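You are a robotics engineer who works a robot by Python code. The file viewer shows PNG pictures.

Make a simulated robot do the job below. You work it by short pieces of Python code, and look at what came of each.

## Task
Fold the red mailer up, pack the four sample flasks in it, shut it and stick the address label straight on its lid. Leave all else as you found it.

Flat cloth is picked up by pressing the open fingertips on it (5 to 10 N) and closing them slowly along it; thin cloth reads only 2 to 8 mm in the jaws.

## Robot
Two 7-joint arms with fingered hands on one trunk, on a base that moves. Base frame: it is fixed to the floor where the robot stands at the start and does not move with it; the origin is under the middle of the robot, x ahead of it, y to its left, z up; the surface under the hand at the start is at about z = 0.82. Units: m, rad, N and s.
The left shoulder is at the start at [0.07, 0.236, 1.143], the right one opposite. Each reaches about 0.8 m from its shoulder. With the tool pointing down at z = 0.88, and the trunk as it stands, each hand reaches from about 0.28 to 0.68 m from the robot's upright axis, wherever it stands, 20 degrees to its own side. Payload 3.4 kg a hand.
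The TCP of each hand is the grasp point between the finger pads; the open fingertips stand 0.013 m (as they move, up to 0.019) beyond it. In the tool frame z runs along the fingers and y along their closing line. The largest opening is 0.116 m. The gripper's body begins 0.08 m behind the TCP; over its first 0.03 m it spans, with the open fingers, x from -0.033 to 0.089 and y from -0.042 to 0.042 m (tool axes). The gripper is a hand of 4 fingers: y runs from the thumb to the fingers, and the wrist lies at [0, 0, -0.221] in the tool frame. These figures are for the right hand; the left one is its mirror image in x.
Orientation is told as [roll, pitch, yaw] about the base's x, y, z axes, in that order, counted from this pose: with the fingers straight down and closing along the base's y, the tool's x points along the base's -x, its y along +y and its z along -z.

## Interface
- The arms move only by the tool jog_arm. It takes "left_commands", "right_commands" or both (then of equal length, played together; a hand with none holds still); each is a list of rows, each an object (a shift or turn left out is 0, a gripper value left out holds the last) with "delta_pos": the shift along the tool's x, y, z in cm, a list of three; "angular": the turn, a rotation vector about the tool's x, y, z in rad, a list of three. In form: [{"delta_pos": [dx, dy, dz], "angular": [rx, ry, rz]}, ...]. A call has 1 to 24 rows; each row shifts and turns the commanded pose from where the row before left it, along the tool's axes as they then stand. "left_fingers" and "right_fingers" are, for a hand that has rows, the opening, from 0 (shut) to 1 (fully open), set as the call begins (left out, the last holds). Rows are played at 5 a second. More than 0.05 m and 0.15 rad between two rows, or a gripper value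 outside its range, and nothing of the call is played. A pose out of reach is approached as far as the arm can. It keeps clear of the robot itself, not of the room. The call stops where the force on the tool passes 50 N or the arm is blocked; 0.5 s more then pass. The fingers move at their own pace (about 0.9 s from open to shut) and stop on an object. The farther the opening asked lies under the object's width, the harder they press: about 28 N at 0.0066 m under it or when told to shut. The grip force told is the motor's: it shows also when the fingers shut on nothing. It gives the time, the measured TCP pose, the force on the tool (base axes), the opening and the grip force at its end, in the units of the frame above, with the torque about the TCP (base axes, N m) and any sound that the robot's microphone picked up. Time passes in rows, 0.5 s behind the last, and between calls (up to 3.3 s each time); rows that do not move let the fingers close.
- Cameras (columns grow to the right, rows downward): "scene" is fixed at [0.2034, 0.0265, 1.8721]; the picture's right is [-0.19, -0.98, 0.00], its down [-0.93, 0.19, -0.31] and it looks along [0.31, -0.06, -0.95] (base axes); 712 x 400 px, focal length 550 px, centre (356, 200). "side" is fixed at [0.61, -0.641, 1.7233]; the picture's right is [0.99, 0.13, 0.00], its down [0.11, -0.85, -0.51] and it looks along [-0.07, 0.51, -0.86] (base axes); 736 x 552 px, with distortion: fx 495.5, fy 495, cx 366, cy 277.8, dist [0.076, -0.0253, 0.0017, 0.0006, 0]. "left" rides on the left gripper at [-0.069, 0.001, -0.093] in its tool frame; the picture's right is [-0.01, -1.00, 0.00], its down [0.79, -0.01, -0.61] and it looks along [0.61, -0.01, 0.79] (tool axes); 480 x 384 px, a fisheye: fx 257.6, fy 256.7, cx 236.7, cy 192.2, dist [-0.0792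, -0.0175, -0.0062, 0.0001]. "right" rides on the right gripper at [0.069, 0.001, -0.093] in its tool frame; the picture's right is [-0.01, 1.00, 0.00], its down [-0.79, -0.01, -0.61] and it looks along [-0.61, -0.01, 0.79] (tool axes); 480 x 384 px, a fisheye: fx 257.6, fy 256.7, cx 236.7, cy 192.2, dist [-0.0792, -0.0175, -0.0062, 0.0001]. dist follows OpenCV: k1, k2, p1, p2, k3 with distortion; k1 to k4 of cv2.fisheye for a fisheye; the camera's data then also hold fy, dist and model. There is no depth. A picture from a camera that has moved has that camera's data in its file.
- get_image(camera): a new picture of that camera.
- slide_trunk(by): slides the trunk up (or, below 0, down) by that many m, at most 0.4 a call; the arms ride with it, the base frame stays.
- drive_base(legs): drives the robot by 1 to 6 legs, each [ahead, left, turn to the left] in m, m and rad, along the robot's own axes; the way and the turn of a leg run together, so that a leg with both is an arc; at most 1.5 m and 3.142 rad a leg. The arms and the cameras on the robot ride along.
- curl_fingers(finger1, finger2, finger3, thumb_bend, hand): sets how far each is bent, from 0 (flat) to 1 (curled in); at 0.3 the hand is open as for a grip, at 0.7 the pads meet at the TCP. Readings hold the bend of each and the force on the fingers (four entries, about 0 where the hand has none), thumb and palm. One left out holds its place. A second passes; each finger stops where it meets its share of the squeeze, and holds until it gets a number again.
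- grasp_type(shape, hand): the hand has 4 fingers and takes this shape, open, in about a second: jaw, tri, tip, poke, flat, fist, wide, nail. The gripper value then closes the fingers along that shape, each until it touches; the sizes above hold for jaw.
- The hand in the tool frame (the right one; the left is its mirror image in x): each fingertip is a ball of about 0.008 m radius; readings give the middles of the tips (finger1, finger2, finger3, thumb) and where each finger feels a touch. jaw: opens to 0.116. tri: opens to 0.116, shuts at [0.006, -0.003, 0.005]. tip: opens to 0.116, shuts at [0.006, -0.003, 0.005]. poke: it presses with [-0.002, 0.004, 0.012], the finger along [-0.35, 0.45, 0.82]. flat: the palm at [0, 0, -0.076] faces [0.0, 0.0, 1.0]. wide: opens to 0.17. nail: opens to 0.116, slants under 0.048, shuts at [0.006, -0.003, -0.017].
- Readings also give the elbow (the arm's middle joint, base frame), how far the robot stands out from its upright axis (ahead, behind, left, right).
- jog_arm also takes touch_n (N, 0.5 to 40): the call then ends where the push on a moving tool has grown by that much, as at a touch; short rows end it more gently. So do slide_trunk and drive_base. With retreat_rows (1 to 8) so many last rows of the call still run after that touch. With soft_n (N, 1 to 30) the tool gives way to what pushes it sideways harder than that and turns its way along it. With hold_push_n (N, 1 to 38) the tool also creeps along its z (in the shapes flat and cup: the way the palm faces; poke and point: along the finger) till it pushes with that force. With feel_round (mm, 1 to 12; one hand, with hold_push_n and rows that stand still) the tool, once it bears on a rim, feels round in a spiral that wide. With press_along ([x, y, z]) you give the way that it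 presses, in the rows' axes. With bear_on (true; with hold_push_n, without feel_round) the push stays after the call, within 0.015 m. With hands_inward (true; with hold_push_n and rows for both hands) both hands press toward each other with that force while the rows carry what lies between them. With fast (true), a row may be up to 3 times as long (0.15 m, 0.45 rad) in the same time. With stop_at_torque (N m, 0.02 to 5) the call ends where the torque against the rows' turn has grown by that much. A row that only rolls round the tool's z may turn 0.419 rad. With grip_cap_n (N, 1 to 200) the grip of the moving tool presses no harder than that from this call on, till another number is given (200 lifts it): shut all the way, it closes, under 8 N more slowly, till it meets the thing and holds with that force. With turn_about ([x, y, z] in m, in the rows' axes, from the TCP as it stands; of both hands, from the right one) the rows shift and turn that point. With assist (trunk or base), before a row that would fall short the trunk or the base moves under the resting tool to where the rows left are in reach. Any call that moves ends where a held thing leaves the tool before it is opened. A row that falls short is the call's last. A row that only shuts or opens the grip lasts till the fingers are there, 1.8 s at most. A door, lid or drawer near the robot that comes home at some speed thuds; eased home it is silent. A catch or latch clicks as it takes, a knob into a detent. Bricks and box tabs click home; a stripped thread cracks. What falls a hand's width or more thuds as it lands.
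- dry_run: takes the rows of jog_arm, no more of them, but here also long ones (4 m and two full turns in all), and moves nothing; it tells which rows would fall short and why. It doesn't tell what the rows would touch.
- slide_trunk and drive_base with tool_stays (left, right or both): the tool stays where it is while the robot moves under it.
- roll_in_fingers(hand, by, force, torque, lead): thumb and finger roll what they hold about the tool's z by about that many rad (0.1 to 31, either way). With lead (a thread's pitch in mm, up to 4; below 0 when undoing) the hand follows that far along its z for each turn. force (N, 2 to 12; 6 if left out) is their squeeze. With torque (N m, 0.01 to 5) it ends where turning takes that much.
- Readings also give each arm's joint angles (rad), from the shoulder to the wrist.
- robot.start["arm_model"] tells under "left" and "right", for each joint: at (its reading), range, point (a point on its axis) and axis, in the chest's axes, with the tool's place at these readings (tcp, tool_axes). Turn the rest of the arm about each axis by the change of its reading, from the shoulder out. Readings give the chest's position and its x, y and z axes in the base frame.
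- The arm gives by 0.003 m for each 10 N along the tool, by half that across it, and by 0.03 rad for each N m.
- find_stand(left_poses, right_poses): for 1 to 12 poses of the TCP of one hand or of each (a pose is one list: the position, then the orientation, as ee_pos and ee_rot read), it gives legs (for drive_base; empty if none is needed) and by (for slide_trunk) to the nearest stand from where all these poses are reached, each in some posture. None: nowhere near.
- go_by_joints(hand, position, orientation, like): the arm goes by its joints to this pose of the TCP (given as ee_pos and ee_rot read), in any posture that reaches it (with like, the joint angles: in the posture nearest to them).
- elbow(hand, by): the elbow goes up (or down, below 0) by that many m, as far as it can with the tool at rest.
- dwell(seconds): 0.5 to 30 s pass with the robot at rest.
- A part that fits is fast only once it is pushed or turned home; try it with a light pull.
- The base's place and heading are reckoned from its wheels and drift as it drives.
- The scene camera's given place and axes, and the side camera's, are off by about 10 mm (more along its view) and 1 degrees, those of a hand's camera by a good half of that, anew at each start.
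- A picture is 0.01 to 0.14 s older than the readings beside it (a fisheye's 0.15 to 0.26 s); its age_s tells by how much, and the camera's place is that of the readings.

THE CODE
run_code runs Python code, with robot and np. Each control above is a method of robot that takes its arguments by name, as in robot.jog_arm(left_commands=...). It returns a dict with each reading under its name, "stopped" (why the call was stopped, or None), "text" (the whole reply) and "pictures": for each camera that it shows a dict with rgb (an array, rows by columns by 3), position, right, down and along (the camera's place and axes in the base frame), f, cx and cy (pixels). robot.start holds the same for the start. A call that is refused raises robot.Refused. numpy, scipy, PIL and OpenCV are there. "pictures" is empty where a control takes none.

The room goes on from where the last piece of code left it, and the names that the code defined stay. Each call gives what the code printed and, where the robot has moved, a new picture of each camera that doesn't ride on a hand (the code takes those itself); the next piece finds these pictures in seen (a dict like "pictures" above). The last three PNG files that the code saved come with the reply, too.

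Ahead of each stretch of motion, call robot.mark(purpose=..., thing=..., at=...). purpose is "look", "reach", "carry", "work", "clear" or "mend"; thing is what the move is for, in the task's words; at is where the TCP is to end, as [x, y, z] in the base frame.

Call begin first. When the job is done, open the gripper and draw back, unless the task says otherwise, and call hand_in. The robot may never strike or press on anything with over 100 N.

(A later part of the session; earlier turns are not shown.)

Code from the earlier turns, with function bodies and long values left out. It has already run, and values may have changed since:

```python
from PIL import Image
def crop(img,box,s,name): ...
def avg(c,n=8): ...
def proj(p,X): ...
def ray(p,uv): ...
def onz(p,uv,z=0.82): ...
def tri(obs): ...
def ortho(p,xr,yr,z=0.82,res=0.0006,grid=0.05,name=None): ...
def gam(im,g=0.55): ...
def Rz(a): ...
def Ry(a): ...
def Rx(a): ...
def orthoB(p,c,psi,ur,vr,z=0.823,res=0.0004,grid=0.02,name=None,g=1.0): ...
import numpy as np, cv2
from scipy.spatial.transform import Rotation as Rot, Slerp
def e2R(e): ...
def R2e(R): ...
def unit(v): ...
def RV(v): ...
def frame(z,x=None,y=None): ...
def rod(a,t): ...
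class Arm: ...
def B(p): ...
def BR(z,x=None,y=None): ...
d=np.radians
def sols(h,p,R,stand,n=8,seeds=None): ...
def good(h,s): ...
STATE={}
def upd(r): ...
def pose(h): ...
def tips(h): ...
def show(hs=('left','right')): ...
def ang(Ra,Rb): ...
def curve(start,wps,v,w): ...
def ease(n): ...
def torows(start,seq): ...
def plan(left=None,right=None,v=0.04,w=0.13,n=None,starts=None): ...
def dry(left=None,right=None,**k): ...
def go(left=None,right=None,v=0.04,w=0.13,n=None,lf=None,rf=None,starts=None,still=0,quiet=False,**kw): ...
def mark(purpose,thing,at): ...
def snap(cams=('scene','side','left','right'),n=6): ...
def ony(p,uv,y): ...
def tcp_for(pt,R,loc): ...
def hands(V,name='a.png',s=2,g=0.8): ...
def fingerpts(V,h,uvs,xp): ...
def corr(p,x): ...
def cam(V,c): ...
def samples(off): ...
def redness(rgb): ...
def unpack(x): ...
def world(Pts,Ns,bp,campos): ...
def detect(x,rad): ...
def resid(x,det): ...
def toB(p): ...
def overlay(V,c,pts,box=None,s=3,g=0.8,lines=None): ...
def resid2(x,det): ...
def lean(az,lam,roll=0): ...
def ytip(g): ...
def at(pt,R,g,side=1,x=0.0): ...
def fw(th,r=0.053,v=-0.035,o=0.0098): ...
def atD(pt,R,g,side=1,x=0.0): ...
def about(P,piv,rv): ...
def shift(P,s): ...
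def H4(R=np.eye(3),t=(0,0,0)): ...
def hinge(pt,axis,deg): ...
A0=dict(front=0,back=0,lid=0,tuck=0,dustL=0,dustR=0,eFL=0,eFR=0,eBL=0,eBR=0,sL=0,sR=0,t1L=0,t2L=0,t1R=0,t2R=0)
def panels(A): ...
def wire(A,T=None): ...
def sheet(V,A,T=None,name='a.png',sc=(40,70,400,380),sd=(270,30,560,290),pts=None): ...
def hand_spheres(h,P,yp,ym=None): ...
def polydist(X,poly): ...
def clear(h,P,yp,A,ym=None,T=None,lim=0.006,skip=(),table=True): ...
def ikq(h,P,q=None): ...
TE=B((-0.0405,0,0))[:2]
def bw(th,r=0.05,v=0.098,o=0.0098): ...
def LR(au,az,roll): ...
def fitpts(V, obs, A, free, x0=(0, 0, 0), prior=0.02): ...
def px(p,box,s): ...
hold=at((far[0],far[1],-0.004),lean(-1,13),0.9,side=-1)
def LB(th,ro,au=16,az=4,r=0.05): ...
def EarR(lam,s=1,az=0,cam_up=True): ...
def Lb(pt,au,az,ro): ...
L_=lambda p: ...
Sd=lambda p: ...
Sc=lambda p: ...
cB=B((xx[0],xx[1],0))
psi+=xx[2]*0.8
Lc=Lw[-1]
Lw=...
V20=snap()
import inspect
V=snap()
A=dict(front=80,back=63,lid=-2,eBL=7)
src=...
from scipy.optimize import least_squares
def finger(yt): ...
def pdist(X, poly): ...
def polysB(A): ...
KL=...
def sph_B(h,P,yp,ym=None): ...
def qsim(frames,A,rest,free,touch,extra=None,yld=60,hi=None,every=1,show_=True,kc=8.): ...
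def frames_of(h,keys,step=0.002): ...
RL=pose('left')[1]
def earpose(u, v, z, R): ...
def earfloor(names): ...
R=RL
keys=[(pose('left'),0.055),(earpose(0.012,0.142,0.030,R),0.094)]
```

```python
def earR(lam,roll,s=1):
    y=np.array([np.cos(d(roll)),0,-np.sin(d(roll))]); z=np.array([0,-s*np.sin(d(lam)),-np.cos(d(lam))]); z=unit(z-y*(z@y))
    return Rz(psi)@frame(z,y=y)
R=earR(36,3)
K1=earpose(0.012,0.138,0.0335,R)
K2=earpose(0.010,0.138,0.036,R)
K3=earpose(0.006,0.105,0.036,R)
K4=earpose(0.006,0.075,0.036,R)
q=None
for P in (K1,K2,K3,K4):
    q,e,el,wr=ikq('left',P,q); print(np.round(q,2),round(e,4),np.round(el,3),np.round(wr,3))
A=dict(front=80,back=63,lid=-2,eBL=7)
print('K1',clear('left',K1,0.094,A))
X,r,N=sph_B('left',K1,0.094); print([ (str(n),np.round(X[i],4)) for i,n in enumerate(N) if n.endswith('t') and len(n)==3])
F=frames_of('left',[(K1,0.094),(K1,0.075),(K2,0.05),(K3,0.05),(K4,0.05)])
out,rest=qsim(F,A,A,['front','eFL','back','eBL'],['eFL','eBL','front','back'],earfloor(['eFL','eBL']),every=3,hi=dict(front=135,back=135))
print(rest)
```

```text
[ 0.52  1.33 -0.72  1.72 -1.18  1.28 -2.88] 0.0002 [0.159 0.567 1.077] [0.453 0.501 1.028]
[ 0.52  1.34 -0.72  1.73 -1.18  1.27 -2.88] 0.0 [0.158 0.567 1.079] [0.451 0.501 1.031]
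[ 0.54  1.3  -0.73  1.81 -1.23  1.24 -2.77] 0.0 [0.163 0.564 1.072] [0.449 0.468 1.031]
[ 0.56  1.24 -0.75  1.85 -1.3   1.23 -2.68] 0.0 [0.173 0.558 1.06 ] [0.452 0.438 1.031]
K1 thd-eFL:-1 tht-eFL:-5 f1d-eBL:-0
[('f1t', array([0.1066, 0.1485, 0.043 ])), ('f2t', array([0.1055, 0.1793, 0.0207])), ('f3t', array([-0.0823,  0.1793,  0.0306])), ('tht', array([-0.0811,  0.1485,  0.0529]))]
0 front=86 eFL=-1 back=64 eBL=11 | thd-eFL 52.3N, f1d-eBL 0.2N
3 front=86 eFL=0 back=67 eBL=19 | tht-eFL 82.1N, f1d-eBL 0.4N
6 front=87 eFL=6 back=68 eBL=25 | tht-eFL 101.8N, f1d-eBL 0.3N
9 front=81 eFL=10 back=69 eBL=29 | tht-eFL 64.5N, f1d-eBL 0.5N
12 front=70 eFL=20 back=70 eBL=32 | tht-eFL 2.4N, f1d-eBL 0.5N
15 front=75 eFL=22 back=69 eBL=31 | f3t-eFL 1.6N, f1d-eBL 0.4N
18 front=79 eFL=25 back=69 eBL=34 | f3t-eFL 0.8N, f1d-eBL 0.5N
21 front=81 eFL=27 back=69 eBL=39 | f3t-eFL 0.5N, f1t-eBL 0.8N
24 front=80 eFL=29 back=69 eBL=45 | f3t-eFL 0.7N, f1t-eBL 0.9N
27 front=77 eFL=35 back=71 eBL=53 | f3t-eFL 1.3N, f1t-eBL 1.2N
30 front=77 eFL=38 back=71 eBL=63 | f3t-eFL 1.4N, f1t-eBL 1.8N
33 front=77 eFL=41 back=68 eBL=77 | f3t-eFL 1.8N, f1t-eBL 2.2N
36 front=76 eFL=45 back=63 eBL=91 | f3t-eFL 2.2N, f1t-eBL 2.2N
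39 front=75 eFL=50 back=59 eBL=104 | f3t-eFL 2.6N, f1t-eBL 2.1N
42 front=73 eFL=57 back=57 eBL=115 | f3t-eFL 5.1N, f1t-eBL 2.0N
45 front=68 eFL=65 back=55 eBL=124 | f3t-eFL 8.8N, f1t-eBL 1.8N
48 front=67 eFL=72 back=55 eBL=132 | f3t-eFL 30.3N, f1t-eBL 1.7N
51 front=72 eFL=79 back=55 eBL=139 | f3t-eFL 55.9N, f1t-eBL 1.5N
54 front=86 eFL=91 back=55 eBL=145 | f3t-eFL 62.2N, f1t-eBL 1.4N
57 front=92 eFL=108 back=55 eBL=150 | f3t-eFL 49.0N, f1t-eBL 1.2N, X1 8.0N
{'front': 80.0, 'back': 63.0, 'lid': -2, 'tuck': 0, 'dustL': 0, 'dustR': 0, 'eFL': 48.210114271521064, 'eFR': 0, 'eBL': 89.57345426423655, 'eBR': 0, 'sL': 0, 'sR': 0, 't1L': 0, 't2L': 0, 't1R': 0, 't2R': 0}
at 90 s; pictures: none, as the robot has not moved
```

```python
def closest(X,poly):
    o=poly[0]; e1=unit(poly[1]-poly[0]); n=unit(np.cross(poly[1]-poly[0],poly[-1]-poly[0])); e2=np.cross(n,e1)
    q=np.array([(X-o)@e1,(X-o)@e2]); Q=np.c_[(poly-o)@e1,(poly-o)@e2]
    E=np.roll(Q,-1,0)-Q; W=q-Q; t=np.clip((W*E).sum(1)/(E*E).sum(1),0,1); dd=np.linalg.norm(W-t[:,None]*E,axis=1); cr=E[:,0]*W[:,1]-E[:,1]*W[:,0]
    c=q if (cr>=0).all() or (cr<=0).all() else (Q+t[:,None]*E)[dd.argmin()]
    return o+c[0]*e1+c[1]*e2
def normals(F,out,names,every=2):
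    for i in range(0,len(F),every):
        X,r,N=F[i]; Pn=polysB(out[i]); s=[]
        for n in names:
            g=pdist(X,Pn[n])-r-0.0015; j=g.argmin(); c=closest(X[j],Pn[n]); s.append('%s=%.0f %s gap %.1f n=%s'%(n,out[i][n],N[j],g[j]*1000,np.round(unit(c-X[j]),2)))
        print(i,'f%.0f b%.0f'%(out[i]['front'],out[i]['back']),' | '.join(s))
R=earR(36,2)
K1=earpose(0.005,0.147,0.027,R)
K2=earpose(0.006,0.140,0.036,R)
K3=earpose(0.006,0.105,0.036,R)
K4=earpose(0.006,0.076,0.036,R)
X,r,N=sph_B('left',K1,0.094); print([ (str(n),np.round(X[i],4)) for i,n in enumerate(N) if n.endswith('t') and len(n)==3]); print(clear('left',K1,0.094,A))
F=frames_of('left',[(K1,0.094),(K2,0.05),(K3,0.05),(K4,0.05)])
out,rest=qsim(F,A,A,['front','eFL','back','eBL'],['eFL','eBL','front','back'],earfloor(['eFL','eBL']),show_=False,hi=dict(front=135,back=135))
normals(F,out,['eFL','eBL'],3); print(out[-1]['eFL'],out[-1]['eBL'])
print([round(1000*(X[:,2]-r).min(),1) for X,r,N in F[::2]])
```

```text
[('f1t', array([0.0994, 0.1575, 0.0382])), ('f2t', array([0.0987, 0.1883, 0.0159])), ('f3t', array([-0.0892,  0.1883,  0.0224])), ('tht', array([-0.0884,  0.1575,  0.0448]))]
thd-eFL:-4 tht-eFL:4 f1d-eBL:-4
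0 f82 b65 eFL=9 thd gap -0.0 n=[ 0.74 -0.43 -0.52] | eBL=16 f1d gap -0.0 n=[-0.78 -0.52 -0.35]
3 f84 b67 eFL=14 thd gap -0.0 n=[ 0.58 -0.51 -0.63] | eBL=21 f1d gap -0.0 n=[-0.71 -0.57 -0.42]
6 f85 b67 eFL=19 thd gap -0.0 n=[ 0.76 -0.51 -0.39] | eBL=26 f1d gap -0.0 n=[-0.8  -0.59 -0.12]
9 f86 b68 eFL=23 thd gap -0.0 n=[ 0.83 -0.51 -0.22] | eBL=29 f1d gap -0.0 n=[-0.81 -0.58  0.09]
12 f87 b69 eFL=27 thd gap -0.1 n=[ 0.85 -0.52 -0.09] | eBL=32 f1d gap -0.1 n=[-0.68 -0.67 -0.31]
15 f88 b68 eFL=31 thd gap -0.1 n=[ 0.81 -0.57 -0.12] | eBL=36 f1d gap -0.0 n=[-0.76 -0.59  0.28]
18 f88 b69 eFL=31 thd gap -0.0 n=[ 0.86 -0.51  0.04] | eBL=34 f1d gap -0.1 n=[-0.76 -0.66 -0.01]
21 f88 b69 eFL=37 tht gap -0.1 n=[ 0.8  -0.6   0.03] | eBL=36 f1d gap -0.1 n=[-0.75 -0.59  0.29]
24 f89 b69 eFL=43 tht gap -0.1 n=[ 0.74 -0.68  0.02] | eBL=42 f1t gap -0.1 n=[-0.69 -0.67  0.27]
27 f89 b69 eFL=48 tht gap -0.1 n=[ 0.67 -0.75  0.02] | eBL=48 f1t gap -0.1 n=[-0.63 -0.74  0.25]
30 f90 b70 eFL=54 tht gap -0.2 n=[ 0.58 -0.81  0.  ] | eBL=54 f1t gap -0.1 n=[-0.55 -0.81  0.21]
33 f90 b70 eFL=62 tht gap -0.2 n=[ 0.46 -0.89 -0.  ] | eBL=62 f1t gap -0.2 n=[-0.44 -0.89  0.16]
36 f86 b68 eFL=75 tht gap -0.2 n=[ 0.26 -0.97  0.02] | eBL=74 f1t gap -0.2 n=[-0.26 -0.96  0.1 ]
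39 f81 b64 eFL=87 tht gap -0.2 n=[ 0.05 -1.    0.01] | eBL=87 f1t gap -0.3 n=[-0.05 -1.    0.02]
42 f77 b60 eFL=98 tht gap -0.2 n=[-0.14 -0.99 -0.03] | eBL=99 f1t gap -0.3 n=[ 0.14 -0.99 -0.08]
45 f74 b57 eFL=108 tht gap -0.2 n=[-0.3  -0.95 -0.08] | eBL=111 f1t gap -0.2 n=[ 0.3  -0.93 -0.19]
48 f73 b56 eFL=117 tht gap -0.2 n=[-0.43 -0.89 -0.14] | eBL=121 f1t gap -0.2 n=[ 0.43 -0.86 -0.29]
51 f72 b55 eFL=125 tht gap -0.2 n=[-0.54 -0.82 -0.18] | eBL=130 f1t gap -0.2 n=[ 0.52 -0.77 -0.37]
54 f71 b54 eFL=132 tht gap -0.2 n=[-0.63 -0.75 -0.22] | eBL=137 f1t gap -0.2 n=[ 0.6  -0.68 -0.43]
57 f71 b55 eFL=138 tht gap -0.2 n=[-0.7  -0.67 -0.24] | eBL=143 f1t gap -0.2 n=[ 0.65 -0.6  -0.46]
60 f71 b55 eFL=143 tht gap -0.1 n=[-0.75 -0.61 -0.26] | eBL=148 f1t gap -0.2 n=[ 0.7  -0.53 -0.49]
142.75713197895445 148.20617533681826
[np.float64(6.9), np.float64(5.1), np.float64(3.6), np.float64(2.2), np.float64(1.0), np.float64(0.0), np.float64(-0.8), np.float64(-1.0), np.float64(-0.2), np.float64(0.5), np.float64(1.3), np.float64(2.0), np.float64(2.8), np.float64(3.5), np.float64(3.9), np.float64(3.9), np.float64(3.9), np.float64(3.9), np.float64(3.9), np.float64(3.9), np.float64(3.9), np.float64(3.9), np.float64(3.9), np.float64(3.9), np.float64(3.9), np.float64(3.9), np.float64(3.9), np.float64(3.9), np.float64(3.9), np.float64(3.9), np.float64(3.9)]
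at 90 s; pictures: none, as the robot has not moved
```

```python
R=earR(36,2)
K0=earpose(0.005,0.162,0.032,R)
K1=earpose(0.005,0.146,0.030,R)
print('K0',clear('left',K0,0.094,A))
vdir=Rz(psi)[:,1]; udir=Rz(psi)[:,0]; zdir=np.array([0,0,1.])
hold2=(hold[0]-0.072*vdir+0.003*udir,hold[1])
up1=(hold[0]+0.013*zdir-0.004*vdir,hold[1]); up2=(hold2[0]+0.013*zdir+0.004*vdir,hold[1])
for P in (up1,up2,hold2): print(clear('right',P,0.059,A,ym=0.063))
print(ikq('right',hold2))
mid=earpose(0.008,0.172,0.055,R)
dry(left=[mid,K0],right=[up1,up2,hold2],starts={'right':hold},v=0.02)
```

```text
K0 
f3t-floor:2 tht-floor:2 f3t-table:5 tht-table:5
f3t-floor:2 tht-floor:2 f3t-table:5 tht-table:5
f3d-floor:-1 f3t-floor:-8 thd-floor:-1 tht-floor:-8 palm-front:-2 f3d-table:2 f3t-table:-8 thd-table:2 tht-table:-8
(array([ 1.50679384, -0.03339316, -1.86841517,  1.67743095, -1.89910948,
        1.31779461,  1.75317679]), np.float64(2.892309768123345e-06), array([ 0.36890814, -0.1299589 ,  1.1147278 ]), array([0.35020436, 0.16112096, 1.02610466]))
6 rows: every row is in reach
left fingertips at the last pose, as now bent (base frame): [[0.501, 0.38, 0.854], [0.498, 0.41, 0.832], [0.389, 0.403, 0.837], [0.392, 0.372, 0.858]]
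right fingertips at the last pose, as now bent (base frame): [[0.345, 0.142, 0.792], [0.343, 0.18, 0.792], [0.462, 0.185, 0.82], [0.464, 0.147, 0.819]]
at 90 s; pictures: scene, side
```

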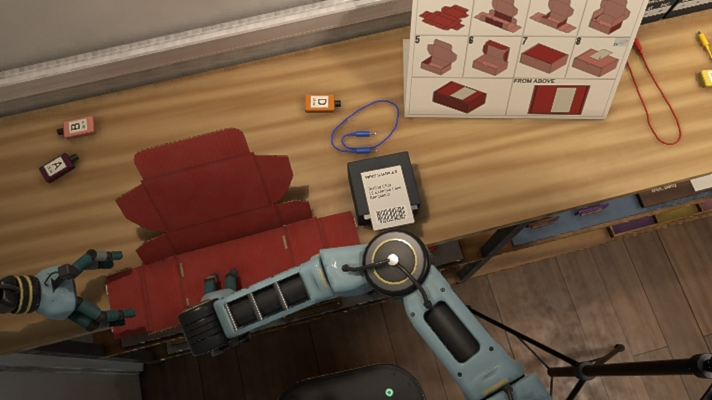

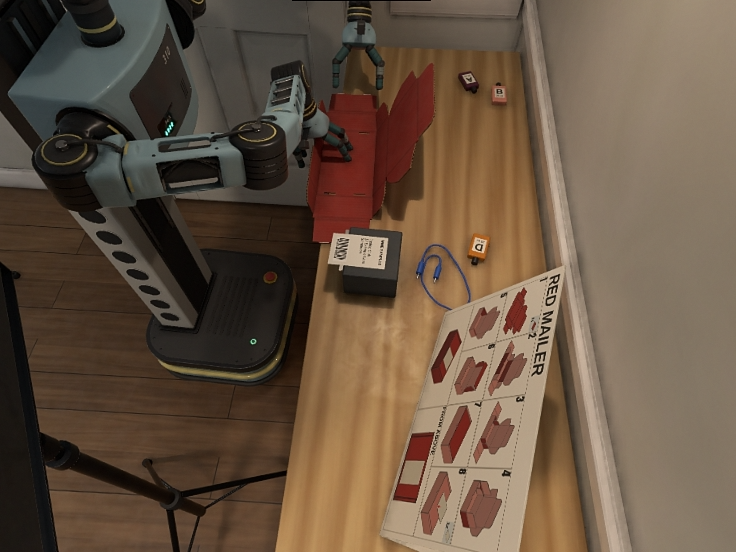

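```python
CMD={'right':hold,'left':pose('left')}
def play(left=None,right=None,lf=None,rf=None,quiet=False,starts=None,**kw):
    """explicit pose sequences, one per row, from the commanded poses in CMD"""
    S={h:x for h,x in(('left',left),('right',right)) if x is not None}
    N=max(len(x) for x in S.values()); S={h:list(x)+[x[-1]]*(N-len(x)) for h,x in S.items()}
    rows={h:torows((starts or {}).get(h,CMD[h]),S[h]) for h in S}; i=0
    while i<N:
        a={h+'_commands':x[i:i+24] for h,x in rows.items()}
        if i==0:
            if lf is not None: a['left_fingers']=float(lf)
            if rf is not None: a['right_fingers']=float(rf)
        r=upd(robot.jog_arm(**a,**kw)); i+=24
        if r['stopped']: break
    for h in S: CMD[h]=S[h][-1]
    if r['stopped'] or any(k in kw for k in('hold_push_n','soft_n')):
        for h in (CMD if r['stopped'] else S): CMD[h]=pose(h)
    if not quiet: print(N,'rows'); show(tuple(S))
    return r
def seq(h,wps,v=0.04,w=0.13,n=None,start=None):
    return plan(**{h:wps},v=v,w=w,n=n,starts={h:start or CMD[h]})[1][h]
def off(P,du=0,dv=0,dz=0): return (P[0]+Rz(psi)@np.array([du,dv,dz]),P[1])
rs=[off(hold,0,0,.016),off(hold,0,-.010,.022),off(hold,.001,-.035,.022),off(hold,.003,-.060,.022),off(hold,.003,-.072,.017),off(hold,.003,-.072,.008),off(hold,.003,-.072,0)]
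ls=seq('left',[mid,K0],n=7)
mark('reach','red mailer: left ears, with the floor held down',K0[0])
r=play(left=ls,right=rs,lf=1.0)
hold=rs[-1]
V=snap(); sheet(V,A)
print(np.round([toB(t) for t in tips('left')],4))
print(np.round([toB(t) for t in tips('right')],4))
```

```text
7 rows
t 91.8 stopped None base [0.0314, 0.0673, -0.003] chest [0.0306, 0.0702, 1.1394]
  left pos [0.4452, 0.3942, 0.8499] rot [-0.04, -0.629, -1.479] F [-0.2, -0.1, 0.1] M [0.05, -0.02, -0.01] gap 0.1686 gf 0.1 ff [0.0, 0.1, 0.0, 0.1, 0.0, 0.0]
     q [0.476, 1.412, -0.712, 1.719, -1.107, 1.243, -2.979] elbow [0.1466, 0.5727, 1.091]
  right pos [0.3993, 0.1628, 0.8152] rot [-0.251, -0.002, 1.612] F [-5.6, -1.3, 19.1] M [0.02, -1.24, -0.09] gap 0.1043 gf 0.1 ff [0.0, 0.1, 8.6, 0.0, 10.6, 0.0]
     q [1.513, -0.024, -1.861, 1.716, -1.927, 1.337, 1.785] elbow [0.3733, -0.1333, 1.1142]
  > right_touch: [-, -, [-0.0188, -0.0617, 0.0091], [0.0185, -0.0618, 0.0073]]
  > left joints allow a turn about the tool's z of: [0.0, -5.934]
  > right joints allow a turn about the tool's z of: [1.745, -4.712]
[[ 0.0994  0.1721  0.0459]
 [ 0.0993  0.2034  0.0233]
 [-0.0888  0.2042  0.0298]
 [-0.0866  0.1729  0.051 ]]
[[-0.1143 -0.064  -0.026 ]
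 [-0.1138 -0.0259 -0.0272]
 [ 0.0067 -0.0306  0.005 ]
 [ 0.0059 -0.0677  0.005 ]]
at 92 s; pictures: scene, side, a.png, h_a.png
```

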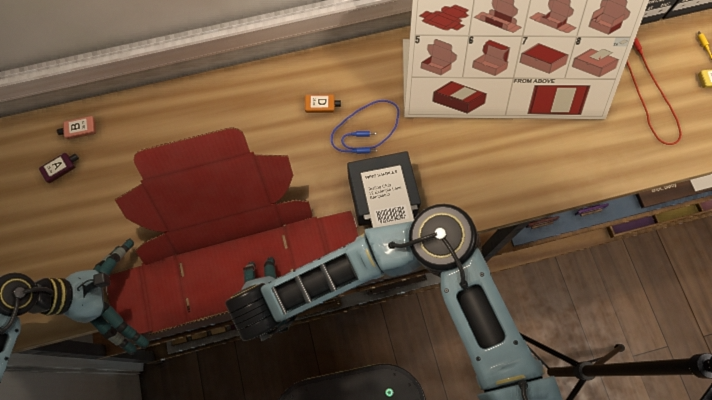

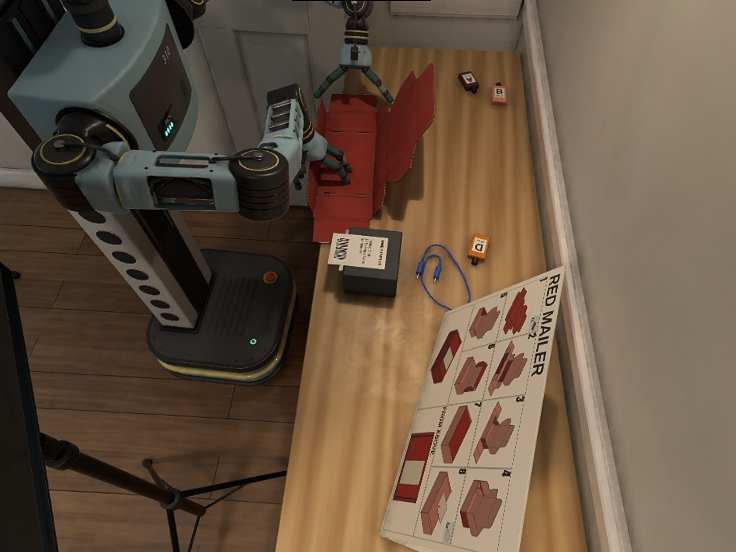

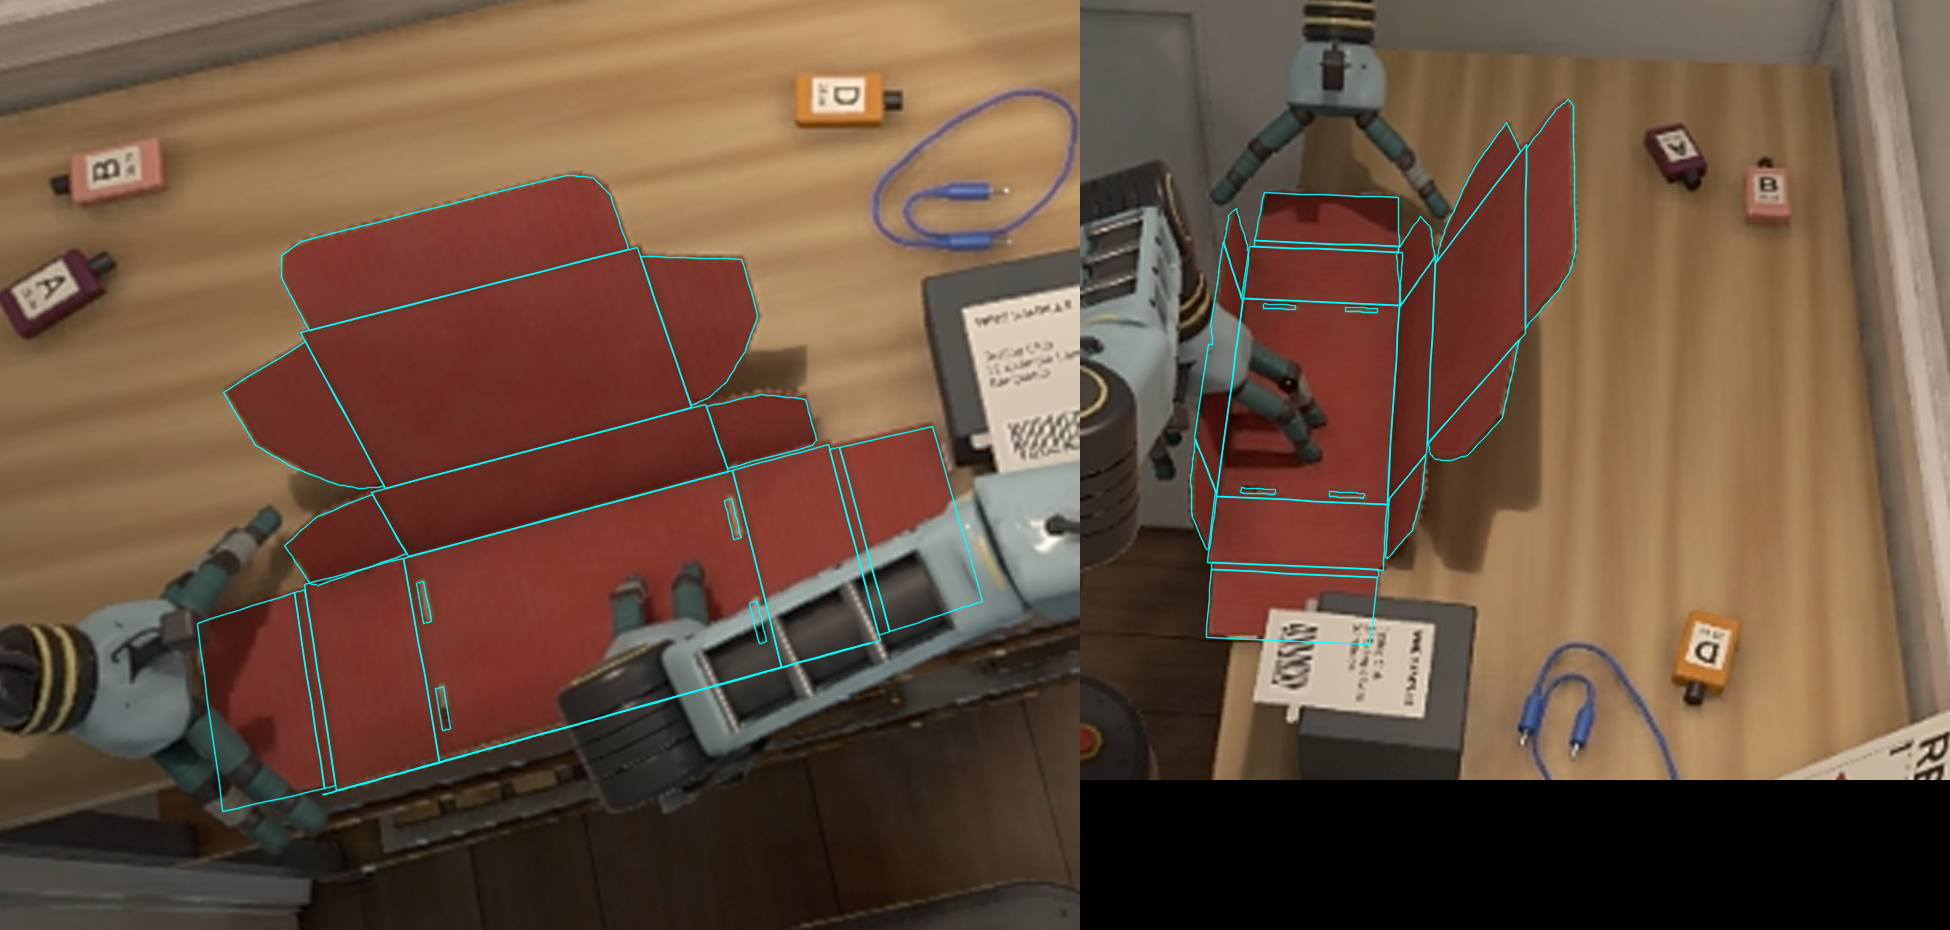

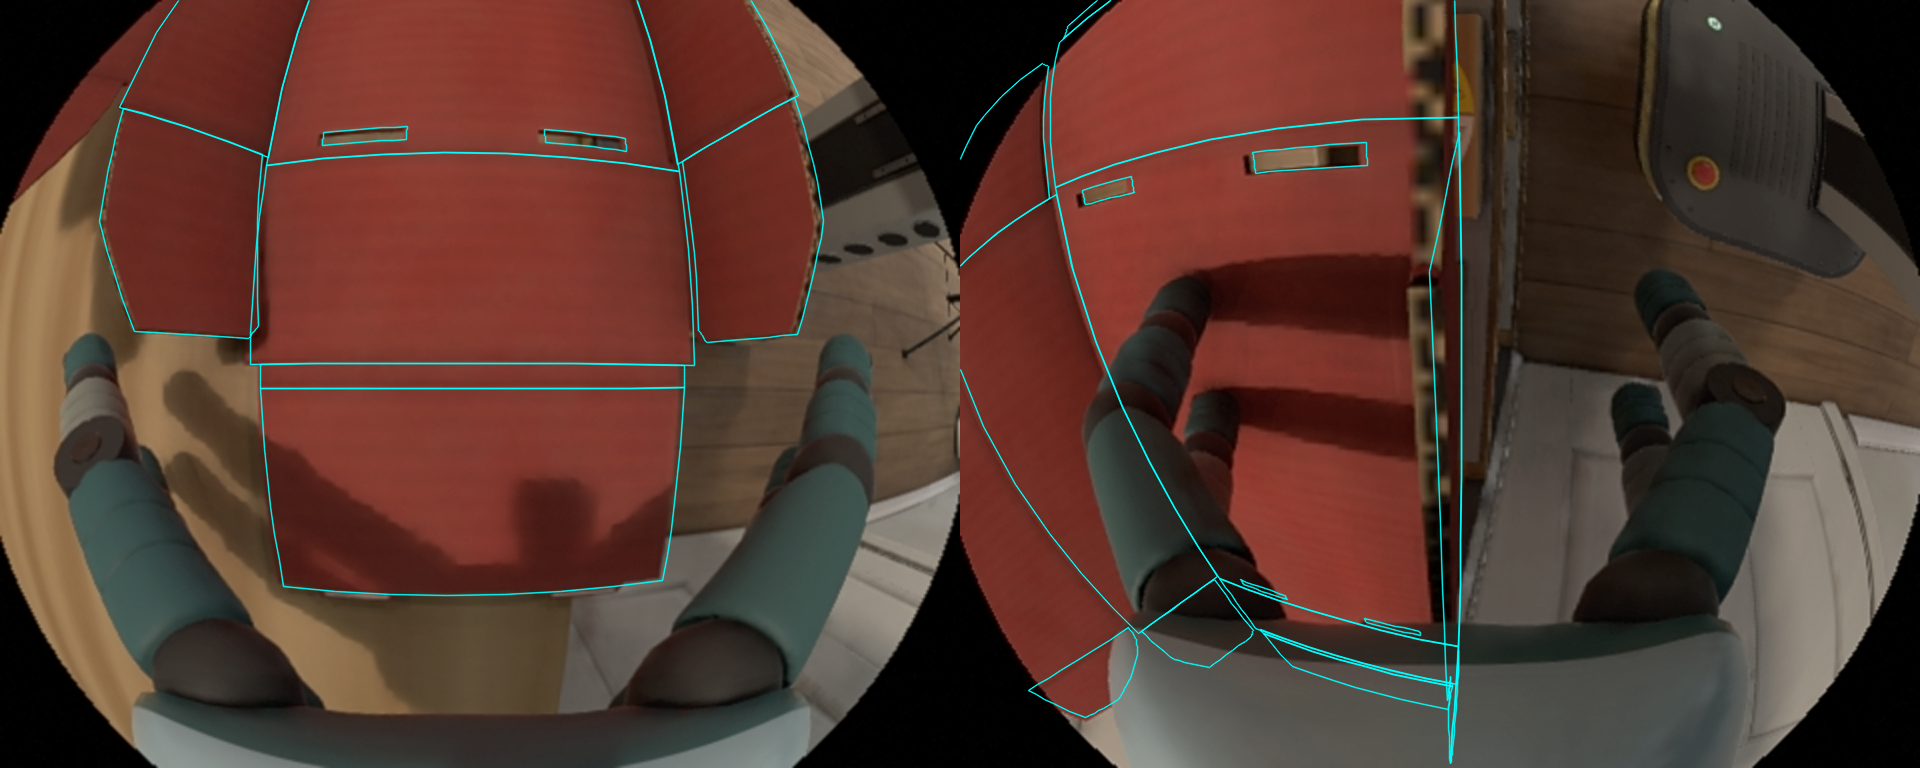

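```python
K1=earpose(0.005,0.146,0.029,R)
K2=earpose(0.006,0.140,0.036,R)
K3=earpose(0.006,0.112,0.036,R)
mark('work','red mailer: fold the left ears in',earpose(0.006,0.076,0.036,R)[0])
r=play(left=seq('left',[K1],n=2))
print(np.round([toB(t) for t in tips('left')],4))
ls=[earpose(0.0055,0.144,0.034,R),K2,K2]+seq('left',[K3],n=3,start=K2)
r=play(left=ls,lf=0.495,grip_cap_n=7)
print(np.round([toB(t) for t in tips('left')],4))
V=snap(); A=dict(front=86,back=68,lid=-2,eFL=62,eBL=62); sheet(V,A)
```

```text
2 rows
t 92.9 stopped None base [0.0316, 0.0673, -0.003] chest [0.031, 0.0702, 1.1393]
  left pos [0.4472, 0.3801, 0.8458] rot [-0.04, -0.629, -1.479] F [-0.2, 0.0, 0.4] M [0.0, -0.02, 0.0] gap 0.1686 gf 0.0 ff [0.0, 0.1, 0.0, 0.1, 0.1, 0.1]
     q [0.482, 1.386, -0.717, 1.749, -1.141, 1.225, -2.934] elbow [0.1498, 0.571, 1.0883]
  > right_touch: [-, -, [-0.0191, -0.0588, 0.0098], [0.0197, -0.0596, 0.0088]]
  > left joints allow a turn about the tool's z of: [0.0, -5.934]
[[ 0.1011  0.1597  0.0419]
 [ 0.1003  0.1892  0.0192]
 [-0.0878  0.19    0.0257]
 [-0.0856  0.1586  0.0469]]
6 rows
t 94.7 stopped None base [0.0315, 0.0673, -0.005] chest [0.0295, 0.0696, 1.1394]
  left pos [0.4498, 0.3458, 0.855] rot [-0.043, -0.626, -1.482] F [1.0, 3.3, 1.3] M [0.02, 0.06, -0.08] gap 0.1382 gf 7.1 ff [0.9, 0.3, 3.6, 0.1, 0.0, 0.1]
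     q [0.52, 1.333, -0.717, 1.815, -1.208, 1.229, -2.815] elbow [0.1619, 0.5655, 1.0791]
  > left_touch: [[-0.0255, 0.0741, -0.0288], [0.0143, 0.0442, -0.0349], [0.0136, -0.0466, 0.0126], -]
  > right_touch: [-, -, [-0.0178, -0.0569, 0.01], [0.0189, -0.0583, 0.0099]]
  > left joints allow a turn about the tool's z of: [0.175, -5.76]
[[ 0.0914  0.1191  0.0442]
 [ 0.0543  0.1428  0.0133]
 [-0.0381  0.1433  0.016 ]
 [-0.0766  0.1198  0.0496]]
at 96 s; pictures: scene, side, a.png, h_a.png
```

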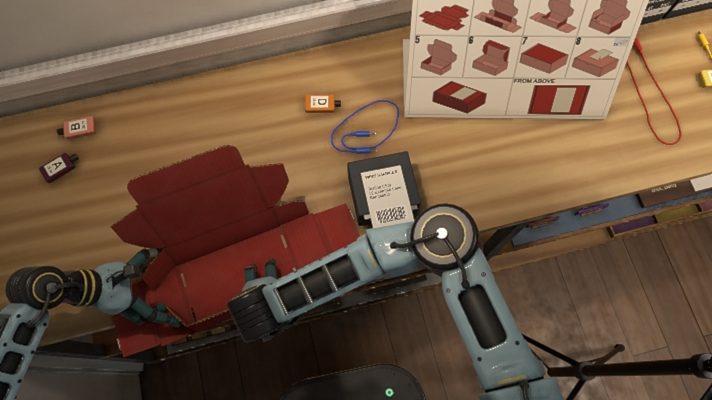

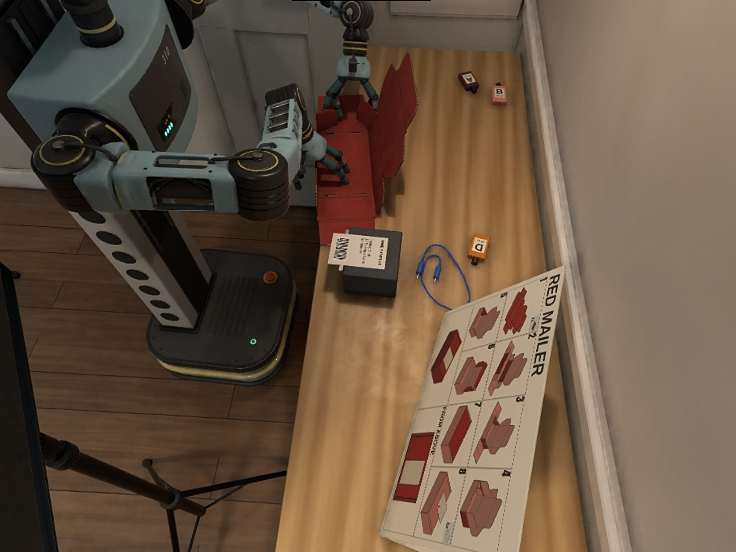

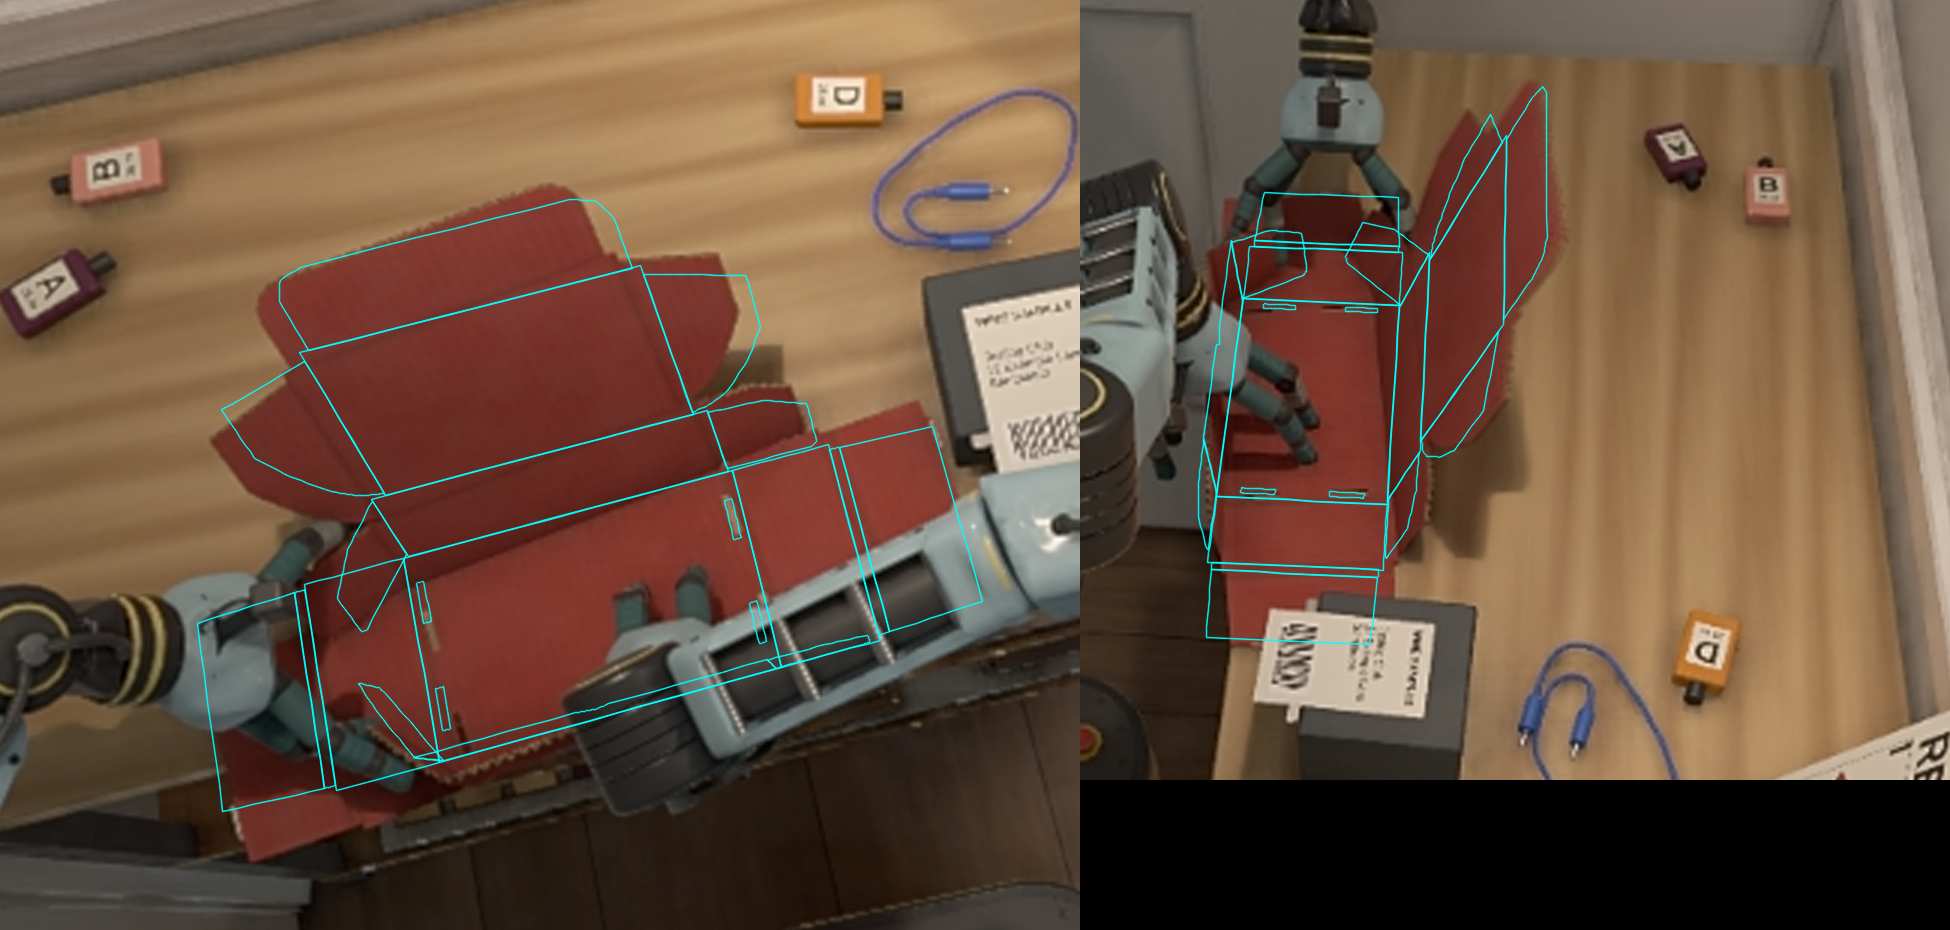

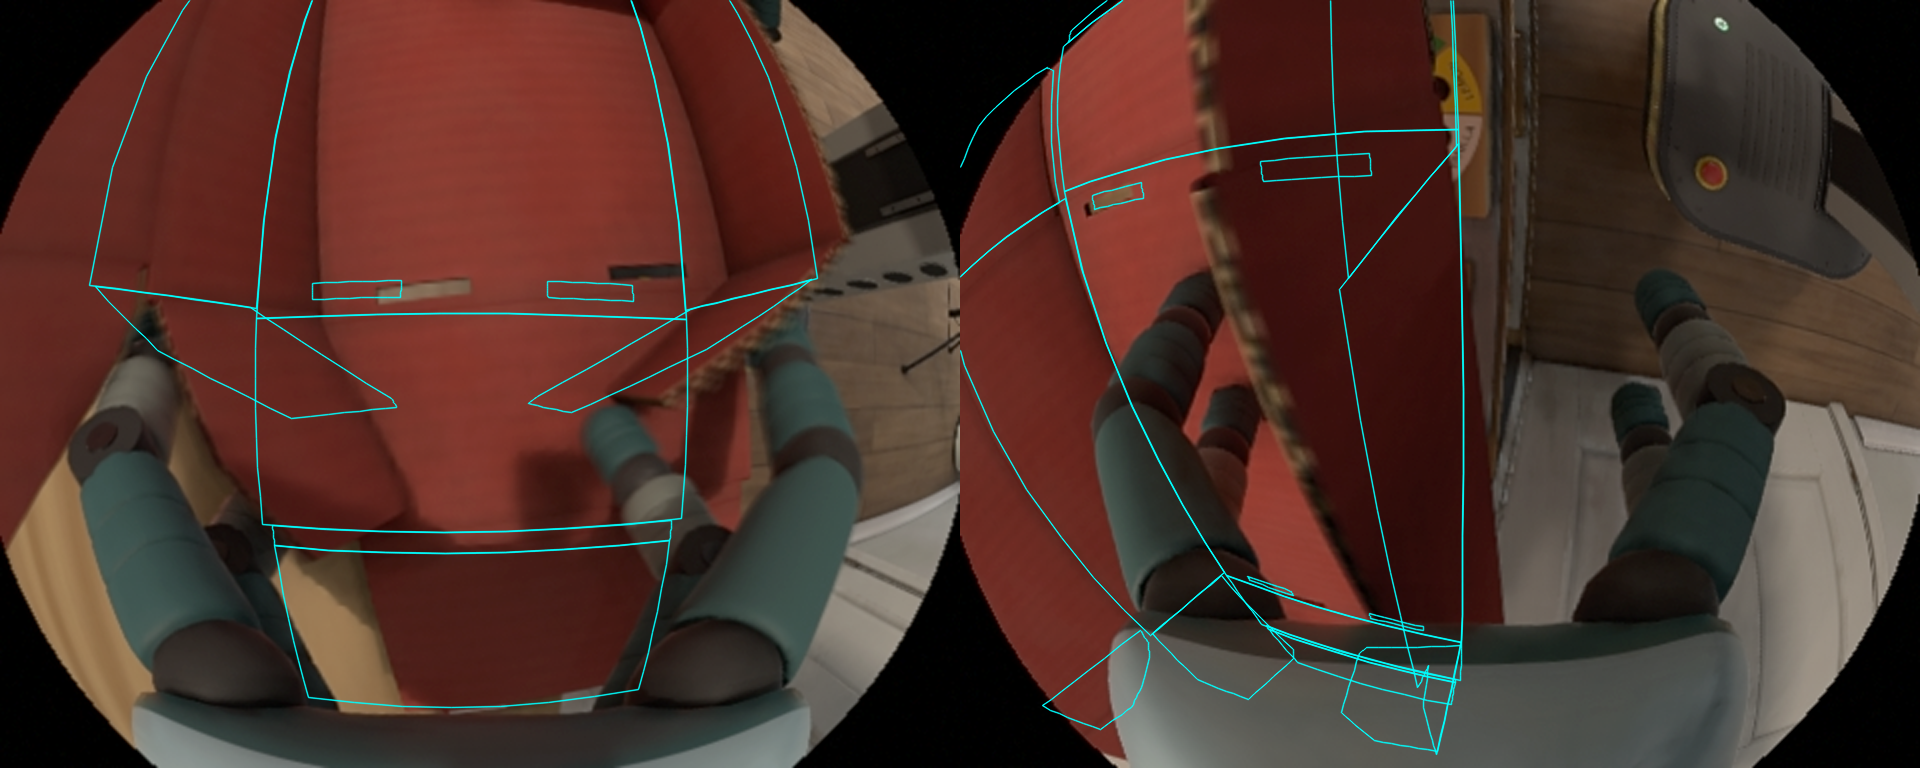

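```python
print(STATE['text'])
hands(V,'a.png',s=2)
a=overlay(V,'scene',None,(70,180,260,380),6); b=overlay(V,'side',None,(290,40,440,200),7)
h=max(a.shape[0],b.shape[0]); pad=lambda i:np.pad(i,((0,h-i.shape[0]),(0,0),(0,0)))
Image.fromarray(np.hstack([pad(a),pad(b)])).save('b.png')
```

```text
t: 94.7
left_ee_pos: [0.4498, 0.3458, 0.855]
left_ee_rot: [-0.043, -0.626, -1.482]
left_wrist_force: [1.0, 3.3, 1.3]
left_moment: [0.02, 0.06, -0.08]
left_finger_gap: 0.1382
left_grasp_force: 7.1
left_shape: wide
left_bend: [0.1, 0.42, 0.45, 0.23]
left_finger forces: [0.9, 0.3, 3.6, 0.1, 0.0, 0.1]
left_fingertips: [[-0.0187, 0.0845, -0.0052], [0.0191, 0.0483, 0.0072], [0.0192, -0.0441, 0.0078], [-0.019, -0.0836, -0.0044]]
left_touch: [[-0.0255, 0.0741, -0.0288], [0.0143, 0.0442, -0.0349], [0.0136, -0.0466, 0.0126], -]
left_joint angles: [0.52, 1.333, -0.717, 1.815, -1.208, 1.229, -2.815]
left_elbow: [0.1619, 0.5655, 1.0791]
right_ee_pos: [0.3993, 0.1603, 0.8187]
right_ee_rot: [-0.264, -0.01, 1.608]
right_wrist_force: [-4.2, -6.6, 24.7]
right_moment: [0.29, -1.47, -0.17]
right_finger_gap: 0.1025
right_grasp_force: 0.1
right_shape: jaw
right_bend: [0.34, 0.34, 0.36, 0.35]
right_finger forces: [0.0, 0.0, 18.5, 0.0, 6.1, 0.0]
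right_fingertips: [[0.0188, 0.0595, 0.0035], [-0.0193, 0.0605, 0.0046], [-0.0182, -0.0575, 0.005], [0.0189, -0.059, 0.0054]]
right_touch: [-, -, [-0.0178, -0.0569, 0.01], [0.0189, -0.0583, 0.0099]]
right_joint angles: [1.518, -0.019, -1.861, 1.73, -1.939, 1.337, 1.801]
right_elbow: [0.3717, -0.1357, 1.1186]
left joints allow a turn about the tool's z of: [0.175, -5.76]
trunk travel left (down, up): [-0.646, 0.294]
robot x, y, heading: [0.0315, 0.0673, -0.005]
stands out: [0.515, 0.263, 0.565, 0.294]
chest position: [0.0295, 0.0696, 1.1394]
chest axes: [[1.0, -0.0009, 0.0007], [0.0009, 1.0, -0.0005], [-0.0007, 0.0005, 1.0]]
(V, obs, A, free, x0=(0, 0, 0), prior=0.02)
at 96 s; pictures: a.png
```

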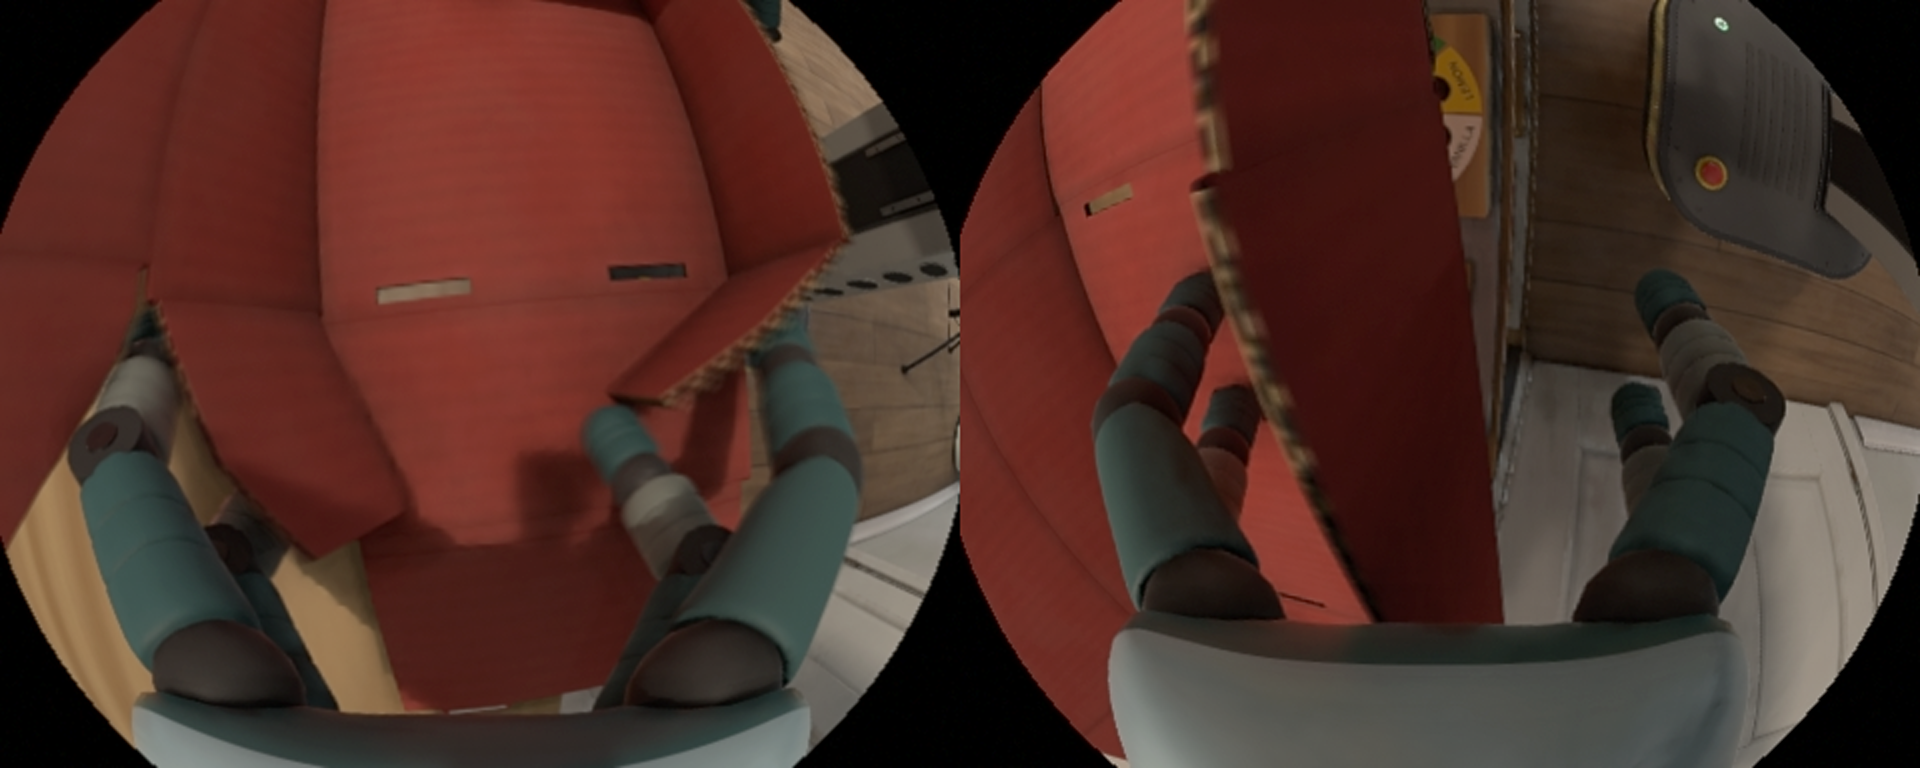

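```python
obs=[('left','floor',(35,101.5),(212,146)),('left','floor',(-35,101.5),(324,135.5)),('right','floor',(35,-101.5),(75,100.5)),
('left','eBL',(113,167),(157.5,280)),('left','eBL',(74,167),(203,256)),('left','eBL',(129,106),(79,151)),
('left','eFL',(-74,167),(305,198)),('left','eFL',(-113,167),(334,202)),('left','eFL',(-129,106),(423,120)),
('scene','t2R',(60.5,-243),px((920,402),(40,70,400,380),3)),('scene','t2L',(-60.5,243),px((252,861),(40,70,400,380),3))]
x=fitpts(V,obs,dict(front=85,back=70,eFL=45,eBL=20),['front','back','eFL','eBL'],x0=np.array([-0.006,0,0.1]))
T=H4(Rz(psi+x[2]),B((x[0],x[1],0))); A=dict(zip(['front','back','eFL','eBL'],x[3:]),lid=-2)
sheet(V,A,T)
```

```text
pose [-0.0091 -0.0028  0.1095] {'front': np.float64(90.2), 'back': np.float64(68.7), 'eFL': np.float64(57.6), 'eBL': np.float64(23.5)} res [-0.6 -2.3  1.5 -0.8 -0.5  0.7  1.6 -0.1 -2.1 -0.5 -1.5  0.7  1.6  0.1
 -0.2 -0.8 -0.8  1.9 -1.   0.7 -1.5  0.7]
at 96 s; pictures: a.png, h_a.png
```

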